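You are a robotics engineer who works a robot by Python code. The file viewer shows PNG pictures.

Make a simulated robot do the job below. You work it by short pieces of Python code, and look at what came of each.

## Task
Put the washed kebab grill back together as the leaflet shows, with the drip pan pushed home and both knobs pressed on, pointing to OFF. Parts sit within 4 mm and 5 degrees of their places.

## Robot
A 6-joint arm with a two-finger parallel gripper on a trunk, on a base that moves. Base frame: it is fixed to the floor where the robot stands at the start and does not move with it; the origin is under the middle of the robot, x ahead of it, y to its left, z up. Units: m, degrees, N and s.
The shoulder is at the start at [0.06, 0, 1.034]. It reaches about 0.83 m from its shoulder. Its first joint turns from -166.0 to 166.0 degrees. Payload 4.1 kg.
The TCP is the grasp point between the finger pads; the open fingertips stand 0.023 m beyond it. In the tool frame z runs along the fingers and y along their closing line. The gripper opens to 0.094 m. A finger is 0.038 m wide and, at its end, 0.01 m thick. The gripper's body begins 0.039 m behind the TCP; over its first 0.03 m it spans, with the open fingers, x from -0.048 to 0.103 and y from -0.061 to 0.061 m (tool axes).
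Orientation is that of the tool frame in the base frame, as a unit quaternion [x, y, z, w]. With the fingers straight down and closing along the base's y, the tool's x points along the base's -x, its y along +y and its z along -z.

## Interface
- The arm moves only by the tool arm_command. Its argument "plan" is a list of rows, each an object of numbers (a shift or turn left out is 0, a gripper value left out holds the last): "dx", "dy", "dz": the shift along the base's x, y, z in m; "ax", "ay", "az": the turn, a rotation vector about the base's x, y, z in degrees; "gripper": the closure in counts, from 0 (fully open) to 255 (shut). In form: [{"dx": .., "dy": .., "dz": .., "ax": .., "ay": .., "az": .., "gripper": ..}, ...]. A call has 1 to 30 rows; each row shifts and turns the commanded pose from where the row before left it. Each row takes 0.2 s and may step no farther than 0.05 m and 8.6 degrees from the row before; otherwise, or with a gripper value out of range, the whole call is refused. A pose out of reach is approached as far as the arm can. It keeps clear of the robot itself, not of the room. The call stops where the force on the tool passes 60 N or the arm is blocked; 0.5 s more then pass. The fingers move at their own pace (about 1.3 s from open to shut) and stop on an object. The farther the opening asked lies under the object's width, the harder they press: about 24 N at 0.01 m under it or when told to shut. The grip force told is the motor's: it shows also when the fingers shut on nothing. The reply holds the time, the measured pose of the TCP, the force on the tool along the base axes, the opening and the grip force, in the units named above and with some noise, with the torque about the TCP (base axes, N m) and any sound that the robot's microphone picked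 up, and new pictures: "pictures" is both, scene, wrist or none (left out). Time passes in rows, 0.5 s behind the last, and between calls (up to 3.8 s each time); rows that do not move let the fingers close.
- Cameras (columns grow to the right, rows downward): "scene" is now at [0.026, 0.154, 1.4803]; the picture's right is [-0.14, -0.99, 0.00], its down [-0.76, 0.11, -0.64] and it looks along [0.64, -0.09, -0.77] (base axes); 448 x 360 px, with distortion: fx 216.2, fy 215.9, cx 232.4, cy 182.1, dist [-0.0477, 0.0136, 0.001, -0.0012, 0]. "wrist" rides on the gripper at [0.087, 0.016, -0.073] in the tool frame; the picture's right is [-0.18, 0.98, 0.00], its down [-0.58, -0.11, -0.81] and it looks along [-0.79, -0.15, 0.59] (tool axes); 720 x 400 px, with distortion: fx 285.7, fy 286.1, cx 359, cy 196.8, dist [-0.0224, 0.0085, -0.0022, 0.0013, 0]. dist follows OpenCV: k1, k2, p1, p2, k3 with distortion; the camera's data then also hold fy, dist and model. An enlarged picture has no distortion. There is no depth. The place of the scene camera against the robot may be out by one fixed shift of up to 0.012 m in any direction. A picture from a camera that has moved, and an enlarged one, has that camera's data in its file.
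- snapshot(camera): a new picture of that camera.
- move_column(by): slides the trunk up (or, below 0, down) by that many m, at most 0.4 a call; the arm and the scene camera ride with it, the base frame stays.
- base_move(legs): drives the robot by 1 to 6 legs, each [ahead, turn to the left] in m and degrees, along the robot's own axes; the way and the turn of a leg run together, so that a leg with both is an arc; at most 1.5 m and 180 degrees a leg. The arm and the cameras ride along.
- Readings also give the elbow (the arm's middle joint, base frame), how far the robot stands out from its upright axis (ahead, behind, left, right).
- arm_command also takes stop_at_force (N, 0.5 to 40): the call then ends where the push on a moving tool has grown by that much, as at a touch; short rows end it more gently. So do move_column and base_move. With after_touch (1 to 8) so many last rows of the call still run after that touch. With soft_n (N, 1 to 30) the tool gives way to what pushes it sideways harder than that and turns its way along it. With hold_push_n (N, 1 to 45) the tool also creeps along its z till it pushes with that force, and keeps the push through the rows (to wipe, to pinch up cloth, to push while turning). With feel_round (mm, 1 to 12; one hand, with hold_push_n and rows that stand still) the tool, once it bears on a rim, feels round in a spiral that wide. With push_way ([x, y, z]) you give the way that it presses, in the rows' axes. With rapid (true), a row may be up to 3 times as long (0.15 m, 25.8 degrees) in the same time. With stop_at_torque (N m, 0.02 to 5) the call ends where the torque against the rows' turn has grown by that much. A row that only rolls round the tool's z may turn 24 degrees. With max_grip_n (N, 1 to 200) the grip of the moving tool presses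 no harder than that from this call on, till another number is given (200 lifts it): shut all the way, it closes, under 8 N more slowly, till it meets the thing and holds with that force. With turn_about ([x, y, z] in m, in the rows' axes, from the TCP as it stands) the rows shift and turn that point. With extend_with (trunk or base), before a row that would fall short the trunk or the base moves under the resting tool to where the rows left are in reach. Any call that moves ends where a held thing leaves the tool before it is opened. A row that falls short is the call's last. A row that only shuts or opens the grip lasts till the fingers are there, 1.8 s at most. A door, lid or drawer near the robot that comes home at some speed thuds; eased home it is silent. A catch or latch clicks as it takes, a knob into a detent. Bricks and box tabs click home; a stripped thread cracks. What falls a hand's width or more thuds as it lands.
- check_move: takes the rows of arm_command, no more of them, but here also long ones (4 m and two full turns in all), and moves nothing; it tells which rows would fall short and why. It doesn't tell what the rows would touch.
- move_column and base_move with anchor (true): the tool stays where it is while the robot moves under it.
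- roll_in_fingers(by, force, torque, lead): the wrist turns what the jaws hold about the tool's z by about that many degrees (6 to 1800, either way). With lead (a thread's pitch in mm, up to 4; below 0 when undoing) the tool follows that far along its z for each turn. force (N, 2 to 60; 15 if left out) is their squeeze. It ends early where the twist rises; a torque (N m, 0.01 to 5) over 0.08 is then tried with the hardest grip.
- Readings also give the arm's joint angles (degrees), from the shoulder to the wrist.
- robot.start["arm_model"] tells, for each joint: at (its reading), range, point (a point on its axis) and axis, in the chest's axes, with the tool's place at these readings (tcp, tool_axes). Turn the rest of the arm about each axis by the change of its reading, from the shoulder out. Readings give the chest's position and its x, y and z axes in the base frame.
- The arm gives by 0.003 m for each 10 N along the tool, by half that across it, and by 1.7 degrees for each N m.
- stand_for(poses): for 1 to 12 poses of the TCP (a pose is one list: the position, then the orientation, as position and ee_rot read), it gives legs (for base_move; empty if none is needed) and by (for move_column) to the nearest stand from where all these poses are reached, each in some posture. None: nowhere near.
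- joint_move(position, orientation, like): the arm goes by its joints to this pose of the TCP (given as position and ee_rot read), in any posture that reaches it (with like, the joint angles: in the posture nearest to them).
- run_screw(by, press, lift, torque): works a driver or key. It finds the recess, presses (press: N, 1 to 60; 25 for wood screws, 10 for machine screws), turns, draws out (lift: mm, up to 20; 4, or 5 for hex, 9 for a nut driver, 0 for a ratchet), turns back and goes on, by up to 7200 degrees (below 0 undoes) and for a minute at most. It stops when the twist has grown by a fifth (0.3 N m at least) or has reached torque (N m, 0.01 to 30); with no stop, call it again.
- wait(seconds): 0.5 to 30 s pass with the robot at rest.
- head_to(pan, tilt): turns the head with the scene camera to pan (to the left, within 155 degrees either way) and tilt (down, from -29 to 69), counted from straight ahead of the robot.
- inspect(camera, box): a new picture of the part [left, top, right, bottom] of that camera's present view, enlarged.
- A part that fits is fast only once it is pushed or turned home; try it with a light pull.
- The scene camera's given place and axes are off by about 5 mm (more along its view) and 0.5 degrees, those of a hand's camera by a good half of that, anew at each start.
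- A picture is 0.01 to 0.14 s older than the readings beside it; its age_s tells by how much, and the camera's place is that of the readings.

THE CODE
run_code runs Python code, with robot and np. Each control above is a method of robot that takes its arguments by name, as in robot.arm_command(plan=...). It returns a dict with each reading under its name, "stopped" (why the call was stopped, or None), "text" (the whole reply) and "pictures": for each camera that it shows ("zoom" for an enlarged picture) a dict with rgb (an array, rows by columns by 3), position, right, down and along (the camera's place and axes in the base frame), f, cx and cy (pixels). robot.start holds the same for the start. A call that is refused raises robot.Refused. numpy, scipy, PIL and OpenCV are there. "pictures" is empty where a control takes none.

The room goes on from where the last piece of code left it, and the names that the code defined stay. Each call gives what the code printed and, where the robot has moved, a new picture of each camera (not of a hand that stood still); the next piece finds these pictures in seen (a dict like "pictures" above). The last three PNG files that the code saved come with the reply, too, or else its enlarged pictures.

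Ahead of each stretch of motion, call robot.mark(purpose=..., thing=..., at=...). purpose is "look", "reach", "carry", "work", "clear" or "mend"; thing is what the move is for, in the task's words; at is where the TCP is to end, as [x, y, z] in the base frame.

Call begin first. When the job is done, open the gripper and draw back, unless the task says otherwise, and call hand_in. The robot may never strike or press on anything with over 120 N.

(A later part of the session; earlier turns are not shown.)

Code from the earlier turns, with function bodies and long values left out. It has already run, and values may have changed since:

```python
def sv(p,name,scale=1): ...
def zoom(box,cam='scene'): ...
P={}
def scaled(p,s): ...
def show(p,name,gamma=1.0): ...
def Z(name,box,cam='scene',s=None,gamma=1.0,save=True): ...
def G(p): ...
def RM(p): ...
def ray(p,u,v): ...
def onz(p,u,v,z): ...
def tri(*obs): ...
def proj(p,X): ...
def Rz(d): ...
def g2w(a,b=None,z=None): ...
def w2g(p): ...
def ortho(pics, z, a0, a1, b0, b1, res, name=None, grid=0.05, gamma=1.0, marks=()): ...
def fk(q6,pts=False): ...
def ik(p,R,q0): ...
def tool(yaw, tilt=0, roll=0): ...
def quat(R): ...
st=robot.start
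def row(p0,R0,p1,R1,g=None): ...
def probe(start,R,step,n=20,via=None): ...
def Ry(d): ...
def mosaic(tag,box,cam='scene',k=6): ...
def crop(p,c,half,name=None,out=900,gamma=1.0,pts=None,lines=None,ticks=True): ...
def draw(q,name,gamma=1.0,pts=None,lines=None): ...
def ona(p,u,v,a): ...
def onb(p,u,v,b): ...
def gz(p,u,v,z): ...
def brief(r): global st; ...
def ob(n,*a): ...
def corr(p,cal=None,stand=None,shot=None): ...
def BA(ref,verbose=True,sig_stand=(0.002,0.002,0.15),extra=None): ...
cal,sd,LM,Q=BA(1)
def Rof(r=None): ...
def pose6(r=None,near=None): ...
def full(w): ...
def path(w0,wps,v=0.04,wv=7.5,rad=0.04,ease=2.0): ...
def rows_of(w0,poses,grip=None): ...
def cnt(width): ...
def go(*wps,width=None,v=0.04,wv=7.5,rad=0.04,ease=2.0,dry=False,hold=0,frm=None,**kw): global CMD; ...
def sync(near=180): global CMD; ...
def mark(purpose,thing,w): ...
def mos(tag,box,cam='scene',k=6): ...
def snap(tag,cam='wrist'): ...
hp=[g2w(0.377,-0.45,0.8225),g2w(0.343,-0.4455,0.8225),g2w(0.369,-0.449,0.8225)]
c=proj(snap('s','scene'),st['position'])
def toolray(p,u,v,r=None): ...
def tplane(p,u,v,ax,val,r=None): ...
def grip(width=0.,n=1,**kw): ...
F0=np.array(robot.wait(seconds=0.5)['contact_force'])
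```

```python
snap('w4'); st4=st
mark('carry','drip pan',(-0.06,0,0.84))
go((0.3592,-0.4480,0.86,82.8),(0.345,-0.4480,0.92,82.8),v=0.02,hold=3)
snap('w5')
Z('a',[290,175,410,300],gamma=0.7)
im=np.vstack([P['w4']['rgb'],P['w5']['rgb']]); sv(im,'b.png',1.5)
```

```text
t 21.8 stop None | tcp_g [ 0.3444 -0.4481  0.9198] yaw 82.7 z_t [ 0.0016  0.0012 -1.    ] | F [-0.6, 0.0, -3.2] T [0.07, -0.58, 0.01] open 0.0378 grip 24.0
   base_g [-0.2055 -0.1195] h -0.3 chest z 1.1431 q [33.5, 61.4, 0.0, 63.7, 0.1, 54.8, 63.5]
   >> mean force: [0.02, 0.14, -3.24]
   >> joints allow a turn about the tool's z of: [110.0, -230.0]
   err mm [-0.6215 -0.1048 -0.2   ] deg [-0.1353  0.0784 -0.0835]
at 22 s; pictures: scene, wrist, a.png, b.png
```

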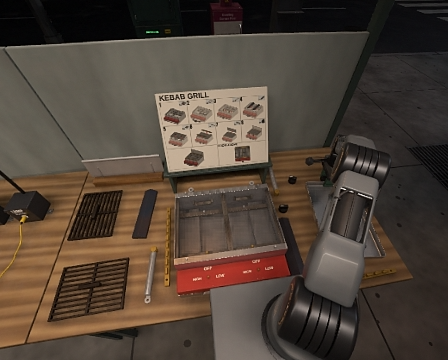

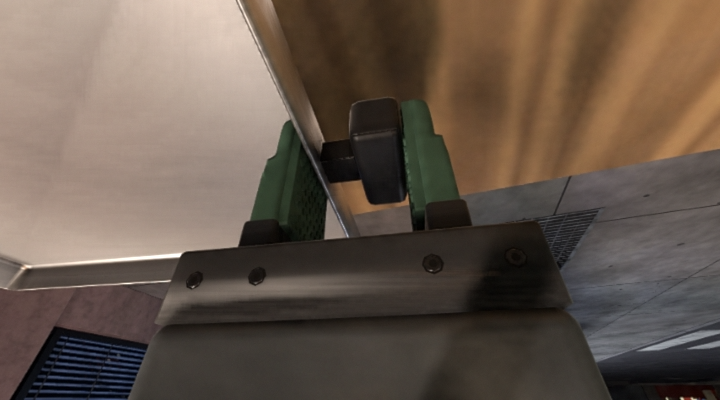

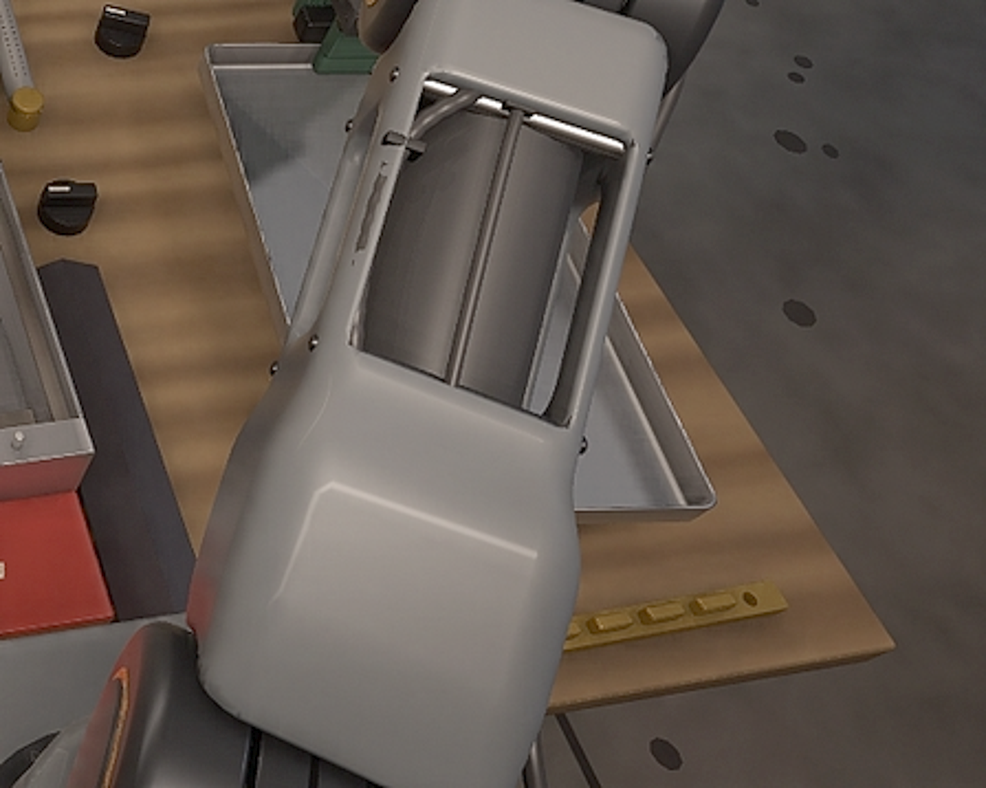

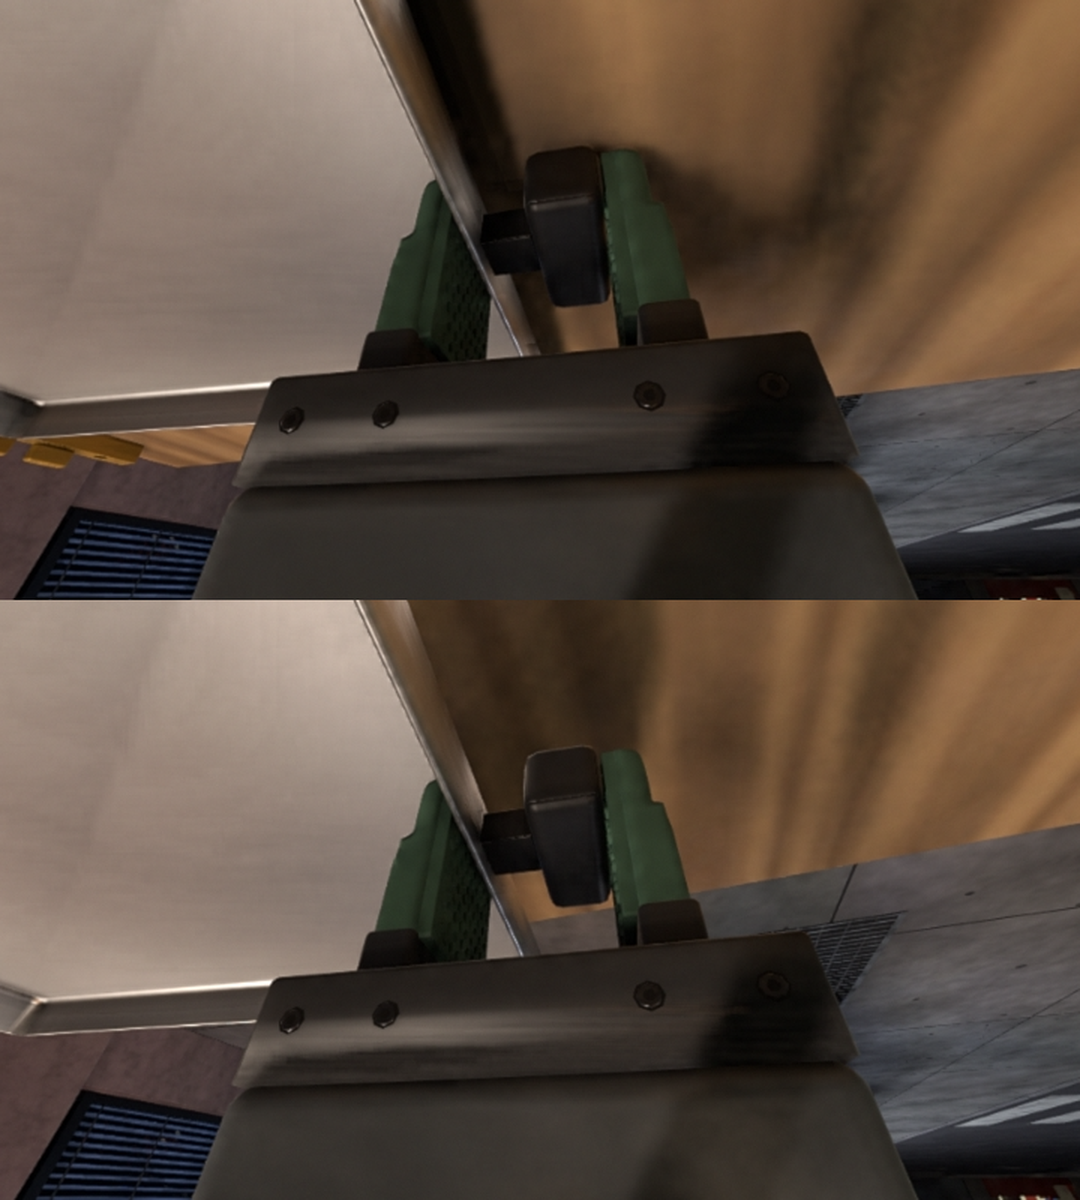

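```python
robot.mark(purpose='look',thing='floor behind the robot',at=list(st['position']))
r=robot.head_to(pan=150,tilt=55); p=r['pictures']['scene']; p['cam']='scene'; q=scaled(p,2.2)
draw(q,'a',0.6,lines=[[g2w(a,b,0) for a,b in [(-0.47,0.16),(-0.7,0.16),(-0.93,0.16),(-0.93,-0.1),(-0.93,-0.4),(-0.7,-0.4),(-0.47,-0.4)]]])
```

```text
at 25 s; pictures: scene, wrist, a.png
```

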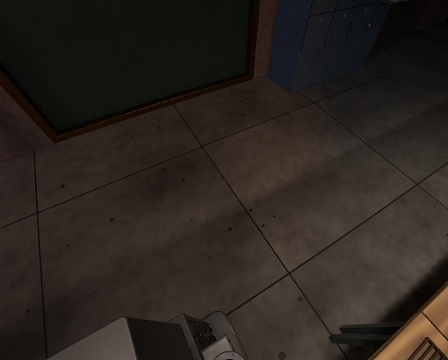

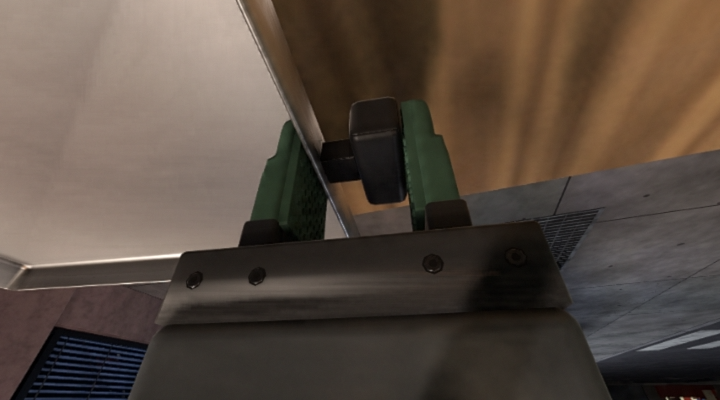

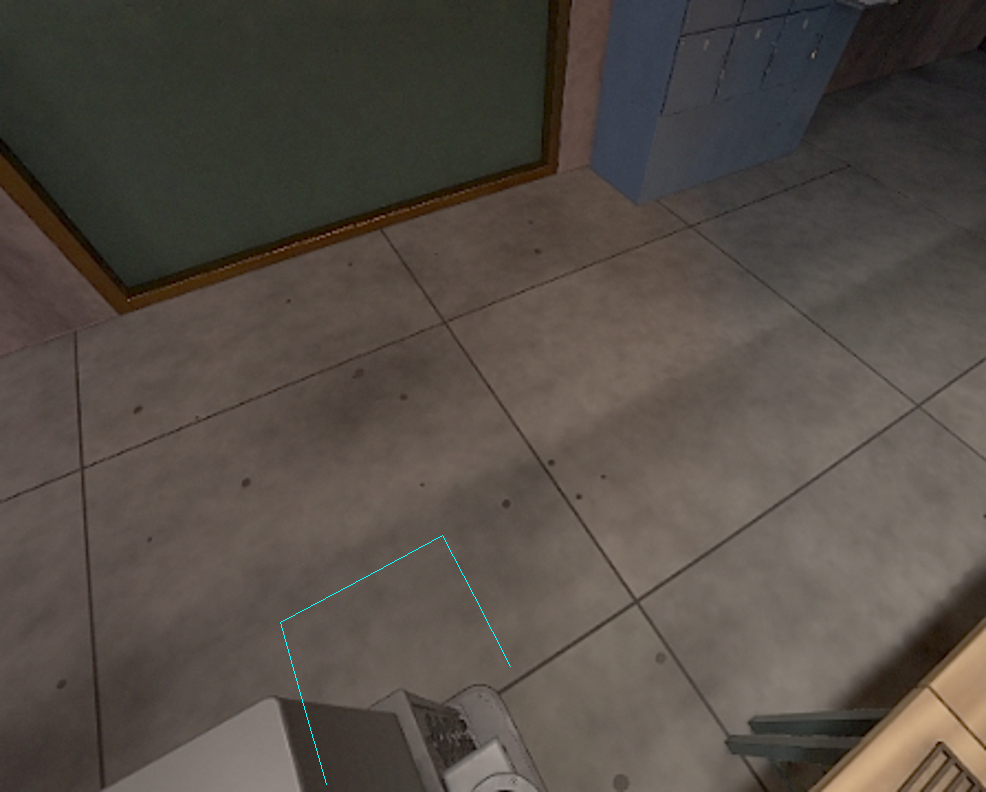

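```python
robot.head_to(pan=-8.2,tilt=50.1)
mark('carry','drip pan',(-0.06,0,0.84))
brief(robot.base_move(legs=[[-0.45,0]])); print(sync(90),st['stands out'])
def pan_pts(w,zz=0.027):
    return np.array([g2w(w[:3])+tool(*w[3:])@np.array([x,y,zz]) for x,y in ((.1,-.019),(.1,-.335),(-.1,-.335),(-.1,-.019),(.1,-.019))])
wp=[(-0.27,-0.30,0.925,165),(-0.37,-0.08,0.915,235),(-0.368,-0.001,0.846,270,0,0.6)]
ps=go(*wp,v=0.03,wv=7.2,rad=0.12,dry=True)
for w in ps[::2]: print(w[:4].round(3),w2g(pan_pts(w))[:4].round(2).tolist())
mos('m3',[130,85,340,215]); show(P['m3'],'a',0.7)
```

```text
t 30.4 stop None | tcp_g [-0.1048 -0.4455  0.9204] yaw 82.7 z_t [ 0.0016  0.0012 -1.    ] | F [-0.3, -0.1, -3.0] T [0.03, -0.58, 0.01] open 0.0378 grip 23.7
   base_g [-0.6539 -0.1181] h -0.1 chest z 1.1431 q [33.5, 61.4, 0.0, 63.8, 0.1, 54.7, 63.5]
[-0.1048 -0.4455  0.9204 82.7482  0.0784 -0.0836] [0.605, 0.259, 0.276, 0.378]
29 rows; would fall short: row 22, 23 (row 22: joint 3 at its end (1 is at the shoulder); short by 0.023 m and 7.0 degrees; another posture of the arm reaches the last pose; with extend_with the robot looks for a place from which the rows are in reach)
[-0.108 -0.442  0.92  84.482] [[-0.12, -0.34, 0.89], [-0.43, -0.31, 0.89], [-0.45, -0.51, 0.89], [-0.14, -0.54, 0.89]]
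[-0.133 -0.421  0.921 96.619] [[-0.16, -0.32, 0.89], [-0.48, -0.36, 0.89], [-0.45, -0.56, 0.89], [-0.14, -0.52, 0.89]]
[ -0.161  -0.396   0.922 110.49 ] [[-0.21, -0.31, 0.9], [-0.51, -0.42, 0.89], [-0.44, -0.61, 0.89], [-0.14, -0.5, 0.89]]
[ -0.188  -0.372   0.923 124.361] [[-0.26, -0.3, 0.9], [-0.52, -0.48, 0.9], [-0.41, -0.64, 0.9], [-0.15, -0.47, 0.9]]
[ -0.216  -0.346   0.923 138.231] [[-0.3, -0.29, 0.9], [-0.51, -0.53, 0.9], [-0.36, -0.66, 0.9], [-0.15, -0.43, 0.9]]
[ -0.242  -0.317   0.923 152.102] [[-0.34, -0.29, 0.9], [-0.49, -0.57, 0.9], [-0.31, -0.66, 0.9], [-0.16, -0.38, 0.9]]
[ -0.266  -0.285   0.923 165.973] [[-0.37, -0.28, 0.9], [-0.44, -0.59, 0.9], [-0.25, -0.63, 0.9], [-0.17, -0.33, 0.9]]
[ -0.289  -0.249   0.922 179.844] [[-0.39, -0.27, 0.9], [-0.39, -0.58, 0.9], [-0.19, -0.58, 0.9], [-0.19, -0.27, 0.9]]
[ -0.311  -0.209   0.921 193.715] [[-0.4, -0.25, 0.89], [-0.33, -0.56, 0.89], [-0.13, -0.51, 0.89], [-0.21, -0.2, 0.89]]
[ -0.33   -0.166   0.918 207.585] [[-0.41, -0.23, 0.89], [-0.26, -0.51, 0.89], [-0.09, -0.42, 0.89], [-0.23, -0.14, 0.89]]
[ -0.348  -0.124   0.913 221.456] [[-0.41, -0.2, 0.89], [-0.2, -0.44, 0.89], [-0.05, -0.31, 0.89], [-0.26, -0.07, 0.89]]
[ -0.361  -0.084   0.904 235.327] [[-0.4, -0.18, 0.88], [-0.14, -0.36, 0.88], [-0.03, -0.19, 0.88], [-0.29, -0.01, 0.88]]
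[ -0.369  -0.048   0.886 249.197] [[-0.39, -0.15, 0.86], [-0.09, -0.26, 0.86], [-0.02, -0.07, 0.86], [-0.32, 0.04, 0.86]]
[ -0.368  -0.017   0.86  263.066] [[-0.36, -0.12, 0.83], [-0.05, -0.16, 0.84], [-0.02, 0.04, 0.84], [-0.34, 0.08, 0.83]]
[ -0.368  -0.001   0.846 270.   ] [[-0.35, -0.1, 0.82], [-0.03, -0.1, 0.82], [-0.03, 0.1, 0.82], [-0.35, 0.1, 0.82]]
at 30 s; pictures: scene, wrist, a.png
```

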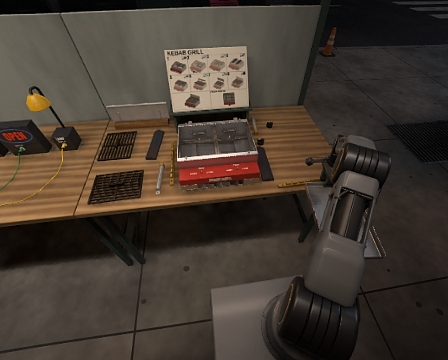

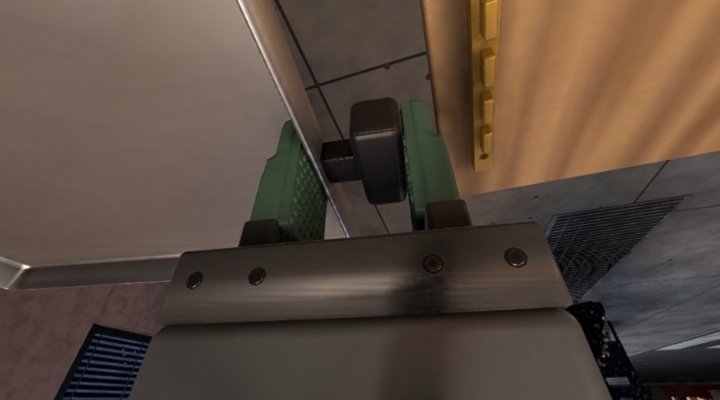

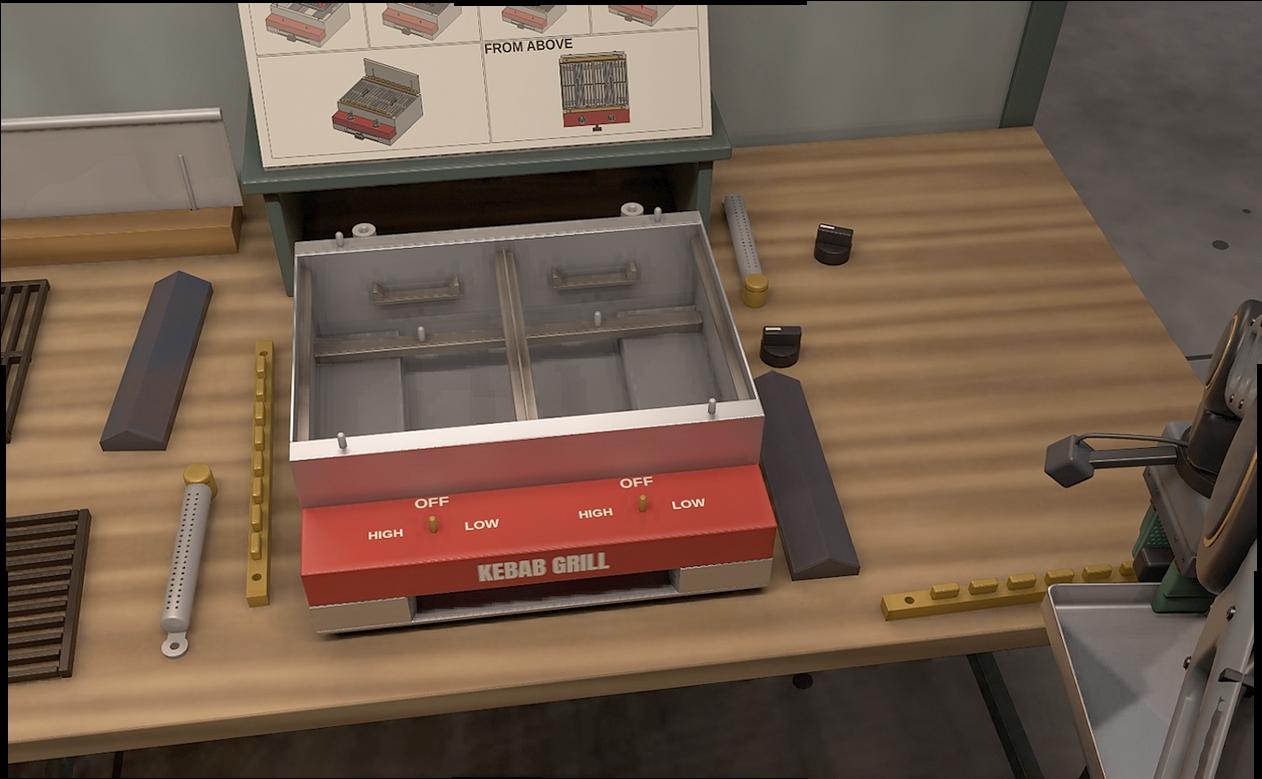

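```python
wp=[(-0.27,-0.28,0.92,160),(-0.33,-0.09,0.885,208),(-0.372,-0.008,0.855,248),(-0.368,-0.001,0.846,270,0,0.6)]
ps=go(*wp,v=0.03,wv=7.2,rad=0.12,dry=True)
for w in ps[14::2]: print(w[:4].round(3),w2g(pan_pts(w))[:4].round(3).tolist())
slot=[g2w(0.003,b,z) for b,z in ((0.1045,0.81),(0.1045,0.84),(-0.1065,0.84),(-0.1065,0.81),(0.1045,0.81))]
crop('m3',g2w(0,0,0.85),250,'a',1200,0.7,pts=list(LM.values())+slot)
crop('m0',g2w(0,0,0.84),200,'b',1200,0.7,pts=slot)
```

```text
29 rows; every row is in reach
[ -0.294  -0.201   0.905 179.845] [[-0.394, -0.219, 0.878], [-0.395, -0.535, 0.878], [-0.195, -0.536, 0.878], [-0.195, -0.22, 0.878]]
[ -0.312  -0.148   0.895 193.716] [[-0.405, -0.19, 0.868], [-0.33, -0.497, 0.868], [-0.135, -0.45, 0.868], [-0.21, -0.143, 0.868]]
[ -0.328  -0.102   0.885 207.587] [[-0.408, -0.165, 0.858], [-0.262, -0.445, 0.858], [-0.085, -0.352, 0.858], [-0.231, -0.072, 0.858]]
[ -0.344  -0.064   0.875 221.458] [[-0.406, -0.144, 0.848], [-0.197, -0.381, 0.848], [-0.047, -0.249, 0.848], [-0.256, -0.012, 0.848]]
[ -0.358  -0.035   0.865 235.329] [[-0.399, -0.128, 0.838], [-0.14, -0.308, 0.838], [-0.026, -0.143, 0.838], [-0.286, 0.037, 0.838]]
[ -0.368  -0.013   0.856 249.199] [[-0.386, -0.113, 0.829], [-0.09, -0.225, 0.829], [-0.019, -0.038, 0.829], [-0.315, 0.074, 0.829]]
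[ -0.369  -0.003   0.849 263.067] [[-0.362, -0.105, 0.822], [-0.049, -0.143, 0.824], [-0.024, 0.056, 0.824], [-0.338, 0.094, 0.822]]
[ -0.368  -0.001   0.846 270.   ] [[-0.349, -0.101, 0.819], [-0.033, -0.101, 0.823], [-0.033, 0.099, 0.823], [-0.349, 0.099, 0.819]]
at 30 s; pictures: scene, wrist, a.png, b.png
```

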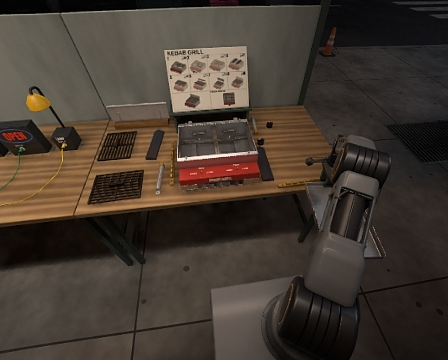

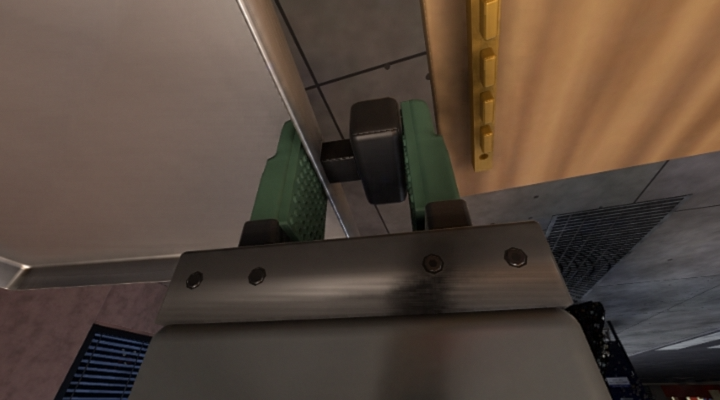

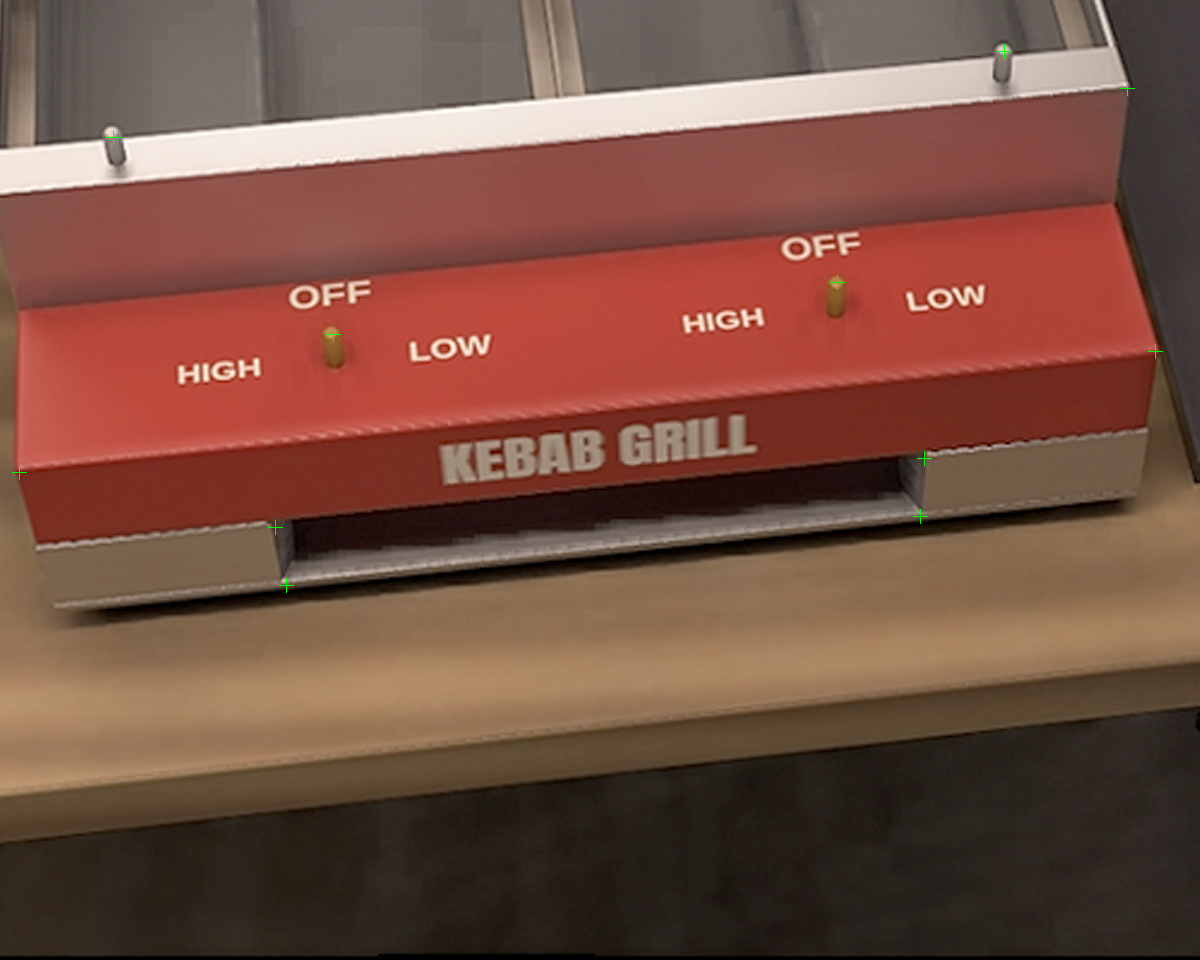

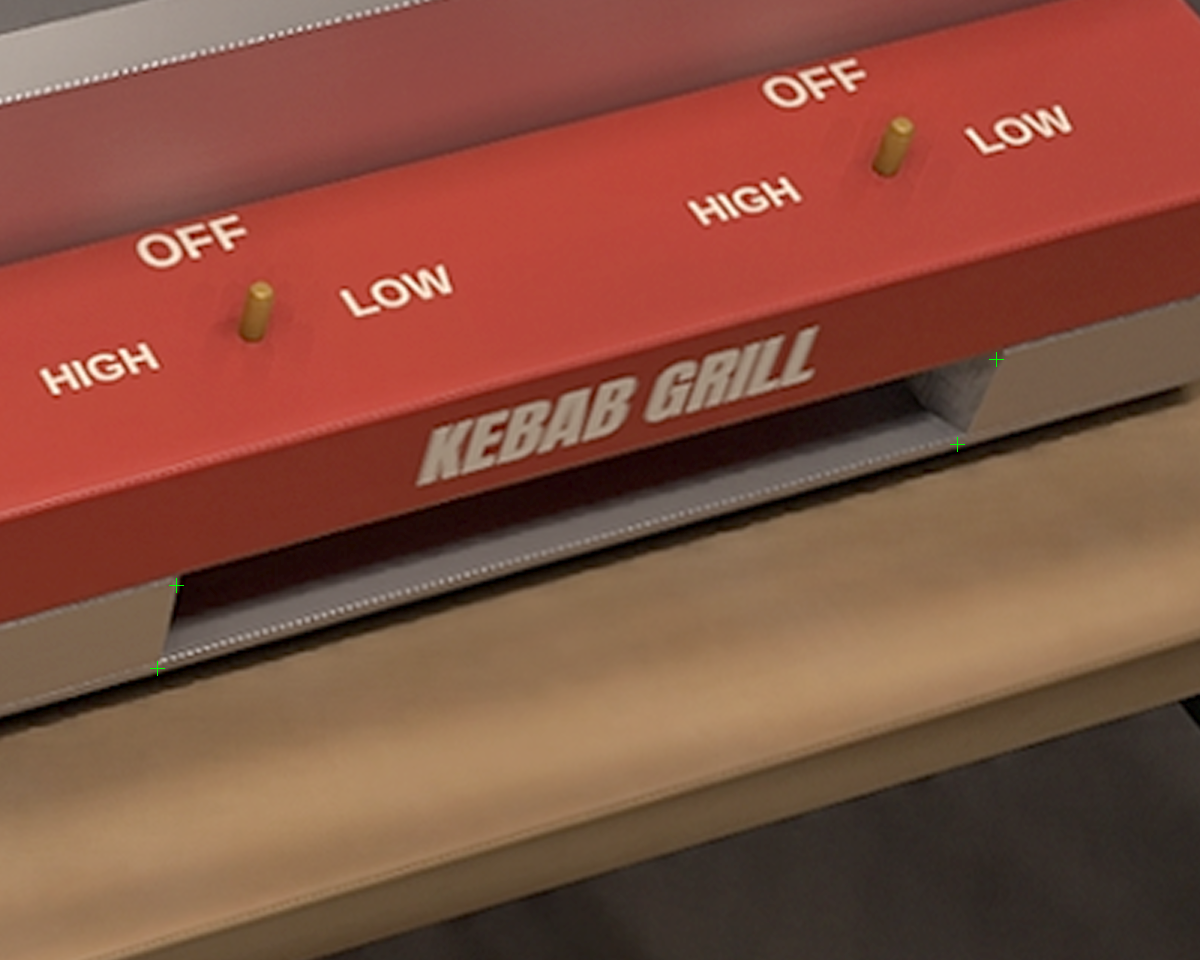

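```python
print([w2g(tri(('a',*a),('b',*b))[0]) for a,b in (((273,520),(179,575)),((283,579),(164,656)),((925,452),(1001,350)),((920,510),(965,432)))])
wp[-1]=(-0.362,-0.001,0.8445,270,0,0.6)
go(*wp,v=0.03,wv=7.2,rad=0.12)
mos('m4',[160,150,300,300]); snap('w6')
draw('m4','a',0.7,lines=[pan_pts(pose6(near=270),0.0045)])
```

```text
[array([0.0027, 0.1047, 0.8441]), array([0.0011, 0.1048, 0.8165]), array([ 0.0028, -0.1064,  0.8434]), array([ 0.0017, -0.1058,  0.8157])]
t 37.0 stop None | tcp_g [-0.361   0.0003  0.8451] yaw -89.9 z_t [ 0.0044  0.001  -1.    ] | F [-0.9, -0.2, -3.8] T [-0.15, 0.6, -0.01] open 0.0378 grip 23.8
   base_g [-0.6536 -0.118 ] h -0.1 chest z 1.143 q [-27.3, 40.2, 0.0, 140.5, -0.9, -0.9, -61.9]
   >> joints allow a turn about the tool's z of: [50.0, -130.0]
   err mm [1.0371 1.2611 0.6   ] deg [ 0.0615 -0.0575 -0.3502]
at 37 s; pictures: scene, wrist, a.png
```

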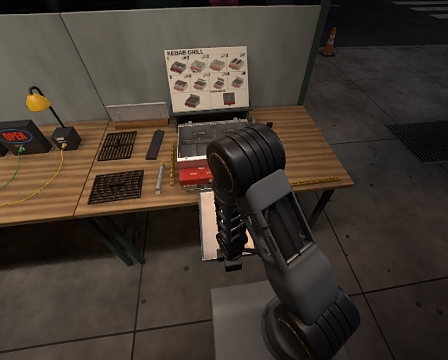

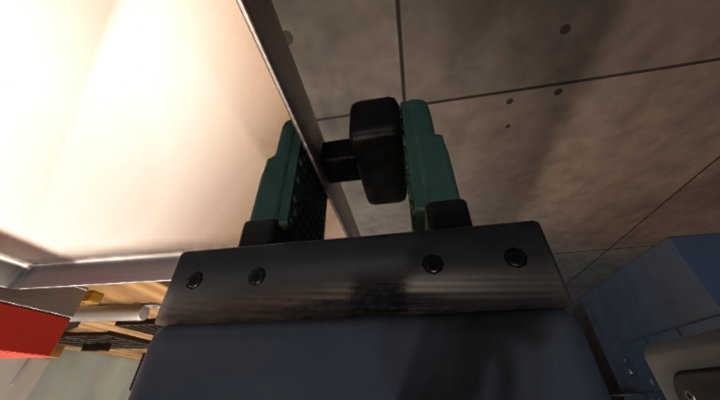

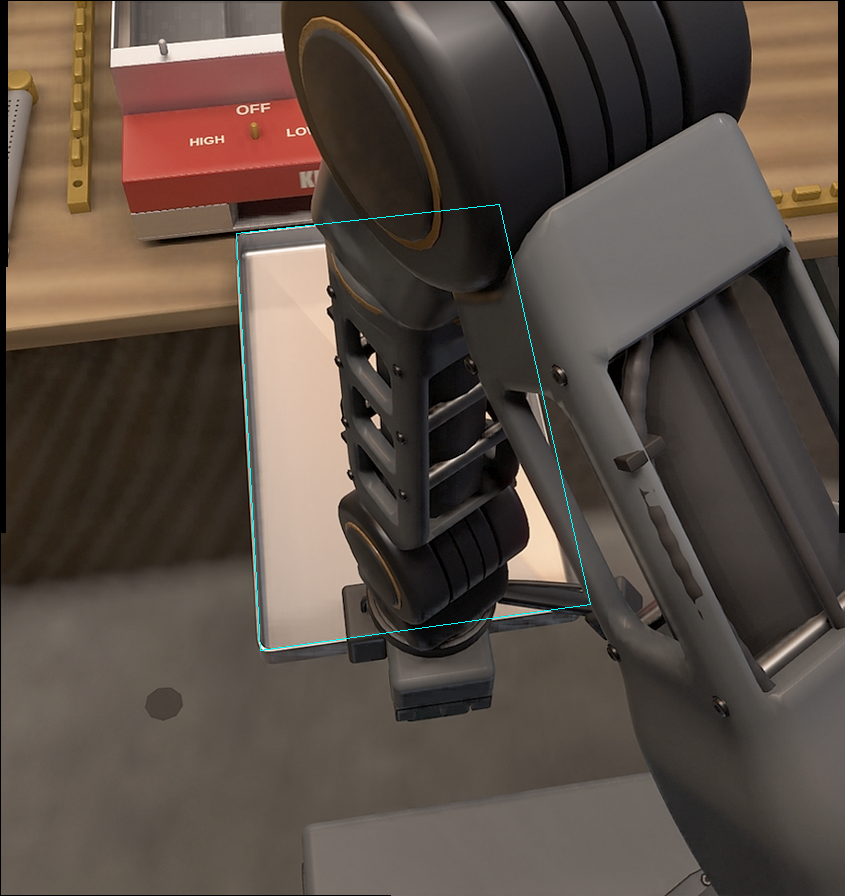

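```python
mos('mw6',[0,220,120,370],'wrist',6)
slot=[g2w(0.003,b,z) for b,z in ((0.1047,0.8145),(0.1047,0.8437),(-0.1063,0.8437),(-0.1063,0.8145),(0.1047,0.8145))]
w=pose6(near=270)
crop('mw6',proj('mw6',g2w(-0.02,0.1,0.835)),220,'a',900,0.8,lines=[slot,pan_pts(w,0.0045)])
crop('m4',g2w(-0.02,0.1,0.835),60,'b',900,0.8,lines=[slot,pan_pts(w,0.0045)])
print(w,w2g(pan_pts(w,0.0045)))
```

```text
[ -0.361    0.0003   0.8451 270.0615  -0.0575   0.2498] [[-0.3418 -0.0997  0.8406]
 [-0.0258 -0.0994  0.842 ]
 [-0.0261  0.1006  0.8422]
 [-0.3421  0.1003  0.8408]
 [-0.3418 -0.0997  0.8406]]
at 37 s; pictures: a.png, b.png
```

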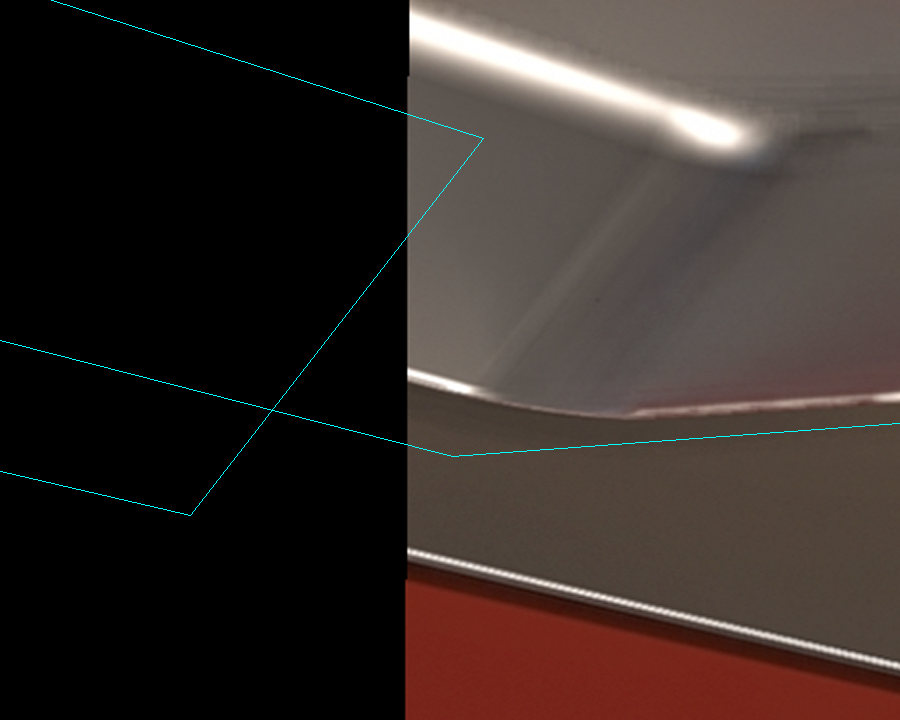

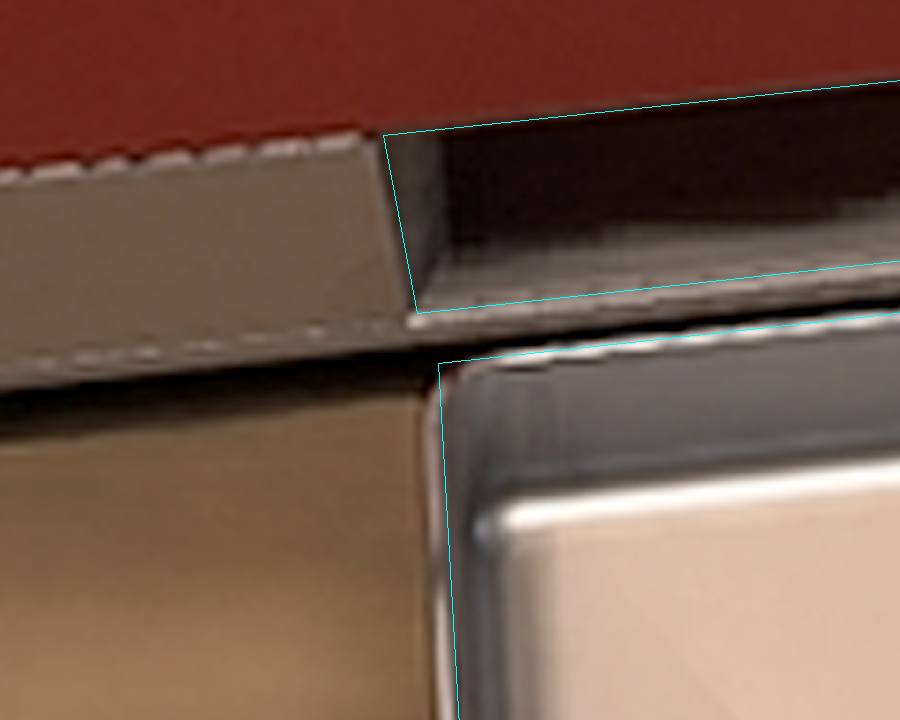

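```python
mark('work','drip pan',(-0.052,-0.002,0.8445))
go((-0.345,-0.002,0.845,270,0,0.6),(-0.20,-0.002,0.8445,270,0,0.5),v=0.02,ease=0,stop_at_force=7)
mos('m5',[160,110,300,260]); draw('m5','a',0.7)
```

```text
t 43.8 stop None | tcp_g [-0.2013 -0.0008  0.8437] yaw -90.0 z_t [ 0.0072  0.0007 -1.    ] | F [1.0, -1.6, -4.0] T [-0.2, 0.63, -0.38] open 0.0378 grip 24.0
   base_g [-0.6536 -0.1181] h -0.1 chest z 1.143 q [-17.0, 48.4, 0.0, 111.0, -0.3, 20.2, -72.8]
   >> joints allow a turn about the tool's z of: [240.0, -100.0]
   err mm [-1.2737  1.2464 -0.8   ] deg [-0.0269 -0.0423 -0.089 ]
at 44 s; pictures: scene, wrist, a.png
```

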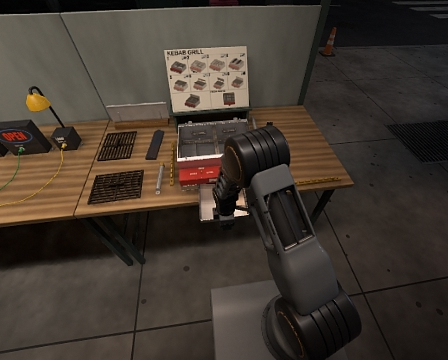

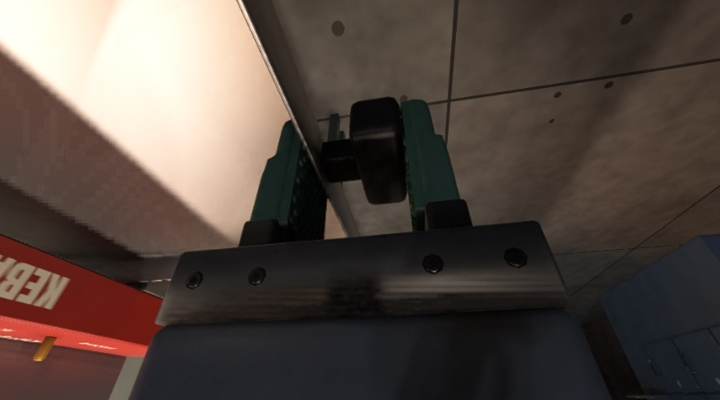

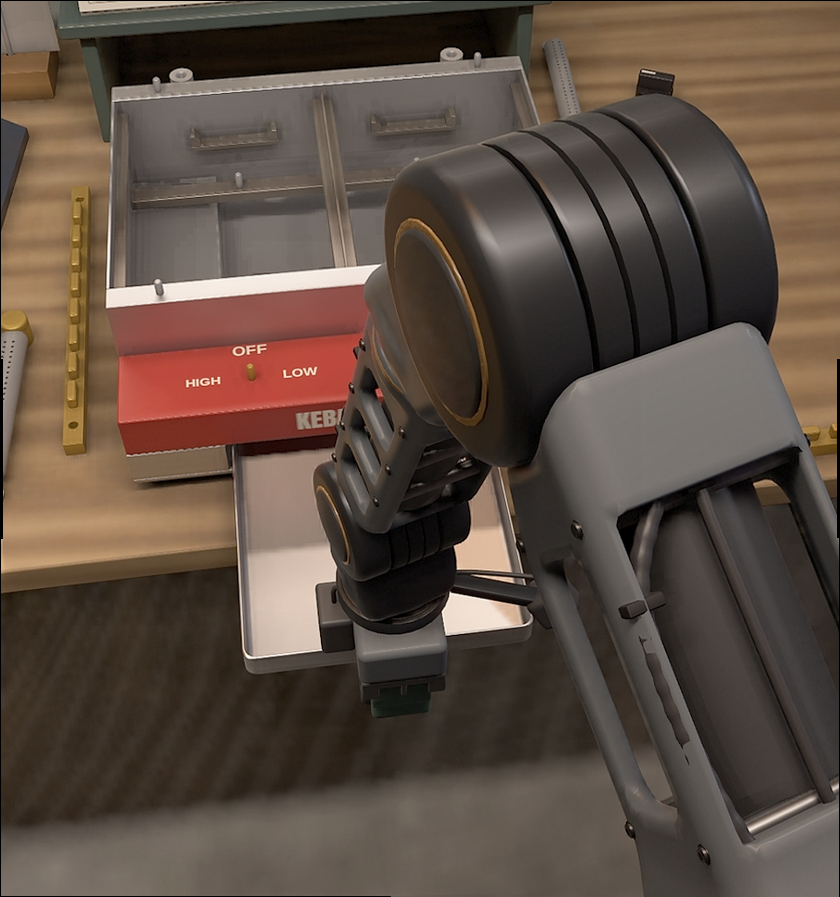

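```python
go((-0.18,-0.0035,0.8440,270,0,0.4),(-0.051,-0.0035,0.8430,270,0,0.2),v=0.02,ease=0,stop_at_force=7)
mos('m6',[160,110,300,230]); draw('m6','a',0.7)
mos('mw7',[100,0,500,280],'wrist',3); draw('mw7','b',0.7)
```

```text
t 50.5 stop None | tcp_g [-0.0522 -0.0029  0.8427] yaw -89.6 z_t [ 0.0044  0.001  -1.    ] | F [0.1, -0.7, -1.5] T [0.08, 0.51, 0.05] open 0.0378 grip 24.0
   base_g [-0.6536 -0.1181] h -0.1 chest z 1.143 q [-12.3, 65.2, 0.0, 71.8, -0.1, 42.7, -78.0]
   >> joints allow a turn about the tool's z of: [250.0, -90.0]
   err mm [-1.1868  0.6163 -0.3   ] deg [ 0.3842 -0.0568  0.0499]
at 50 s; pictures: scene, wrist, a.png, b.png
```

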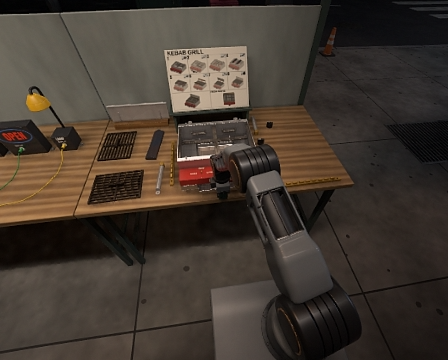

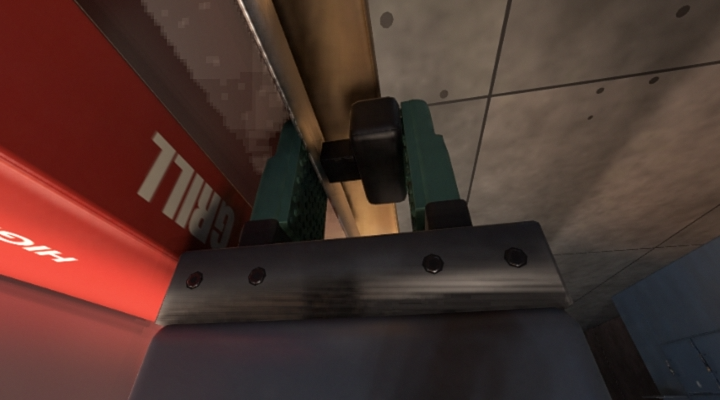

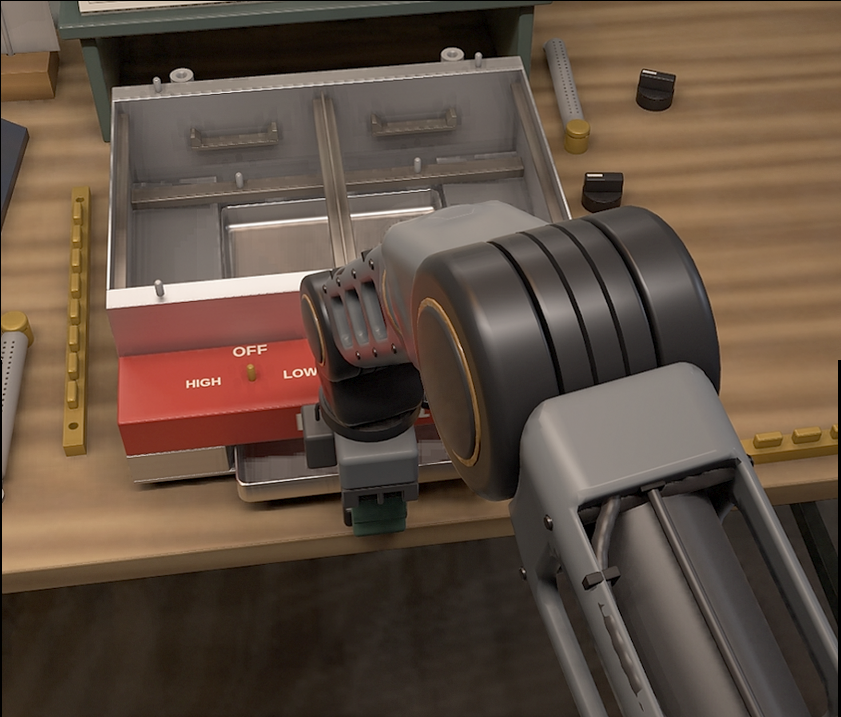

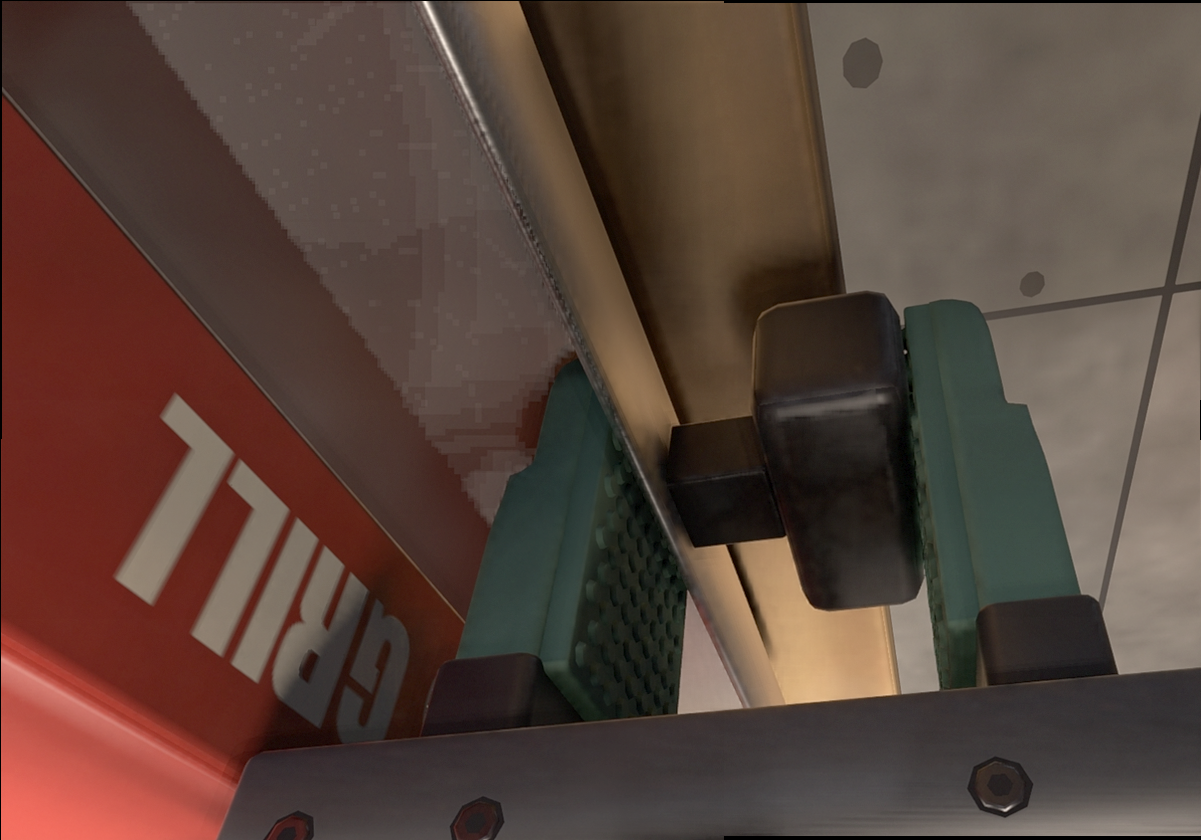

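```python
mark('work','drip pan',(-0.066,-0.002,0.846))
grip(0.047)
go((-0.052,-0.003,0.875,270),(-0.112,-0.002,0.875,270),(-0.112,-0.002,0.846,270),v=0.025,rad=0.012)
go((-0.056,-0.002,0.846,270),v=0.006,ease=0,stop_at_force=10)
mos('m7',[160,110,300,230]); draw('m7','a',0.7)
mos('mw8',[0,0,500,280],'wrist',3); draw('mw8','b',0.7)
```

```text
t 51.2 stop None | tcp_g [-0.0521 -0.0027  0.8426] yaw -89.6 z_t [ 0.0044  0.001  -1.    ] | F [-0.6, 0.5, 0.7] T [0.01, 0.02, -0.01] open 0.0469 grip 0.0
   base_g [-0.6536 -0.1181] h -0.1 chest z 1.1431 q [-12.3, 65.2, 0.0, 71.7, -0.1, 42.8, -78.0]
   >> mean force: [-0.26, -0.13, -0.75]
   >> joints allow a turn about the tool's z of: [250.0, -90.0]
t 53.1 stop None | tcp_g [-0.1095 -0.0018  0.8439] yaw -89.7 z_t [-0.0041  0.0018 -1.    ] | F [-0.8, 0.3, 0.5] T [0.0, -0.02, 0.02] open 0.0469 grip 0.1
   base_g [-0.6536 -0.118 ] h -0.1 chest z 1.1431 q [-13.8, 57.4, 0.0, 89.0, 0.2, 33.7, -76.7]
   >> joints allow a turn about the tool's z of: [250.0, -90.0]
   err mm [ 2.4794  0.177  -2.1   ] deg [ 0.2953 -0.1043 -0.2339]
t 55.8 stop stopped in row 10: the force on the tool changed by as much as was asked; the commanded pose now lies on the row's line, as far along as the tool got | tcp_g [-0.0666 -0.0006  0.8459] yaw -89.5 z_t [-0.0113  0.001  -0.9999] | F [-5.8, 1.2, 1.9] T [0.02, 0.01, 0.05] open 0.0456 grip 0.1
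   base_g [-0.6536 -0.118 ] h -0.1 chest z 1.1431 q [-12.8, 63.1, 0.0, 76.0, 0.3, 41.5, -77.9]
   >> joints allow a turn about the tool's z of: [250.0, -90.0]
   >> stopped in row 10: the force on the tool changed by as much as was asked; the commanded pose now lies on the row's line, as far along as the tool got
   err mm [-10.618    1.3861  -0.1   ] deg [ 0.545  -0.0646 -0.6451]
at 56 s; pictures: scene, wrist, a.png, b.png
```

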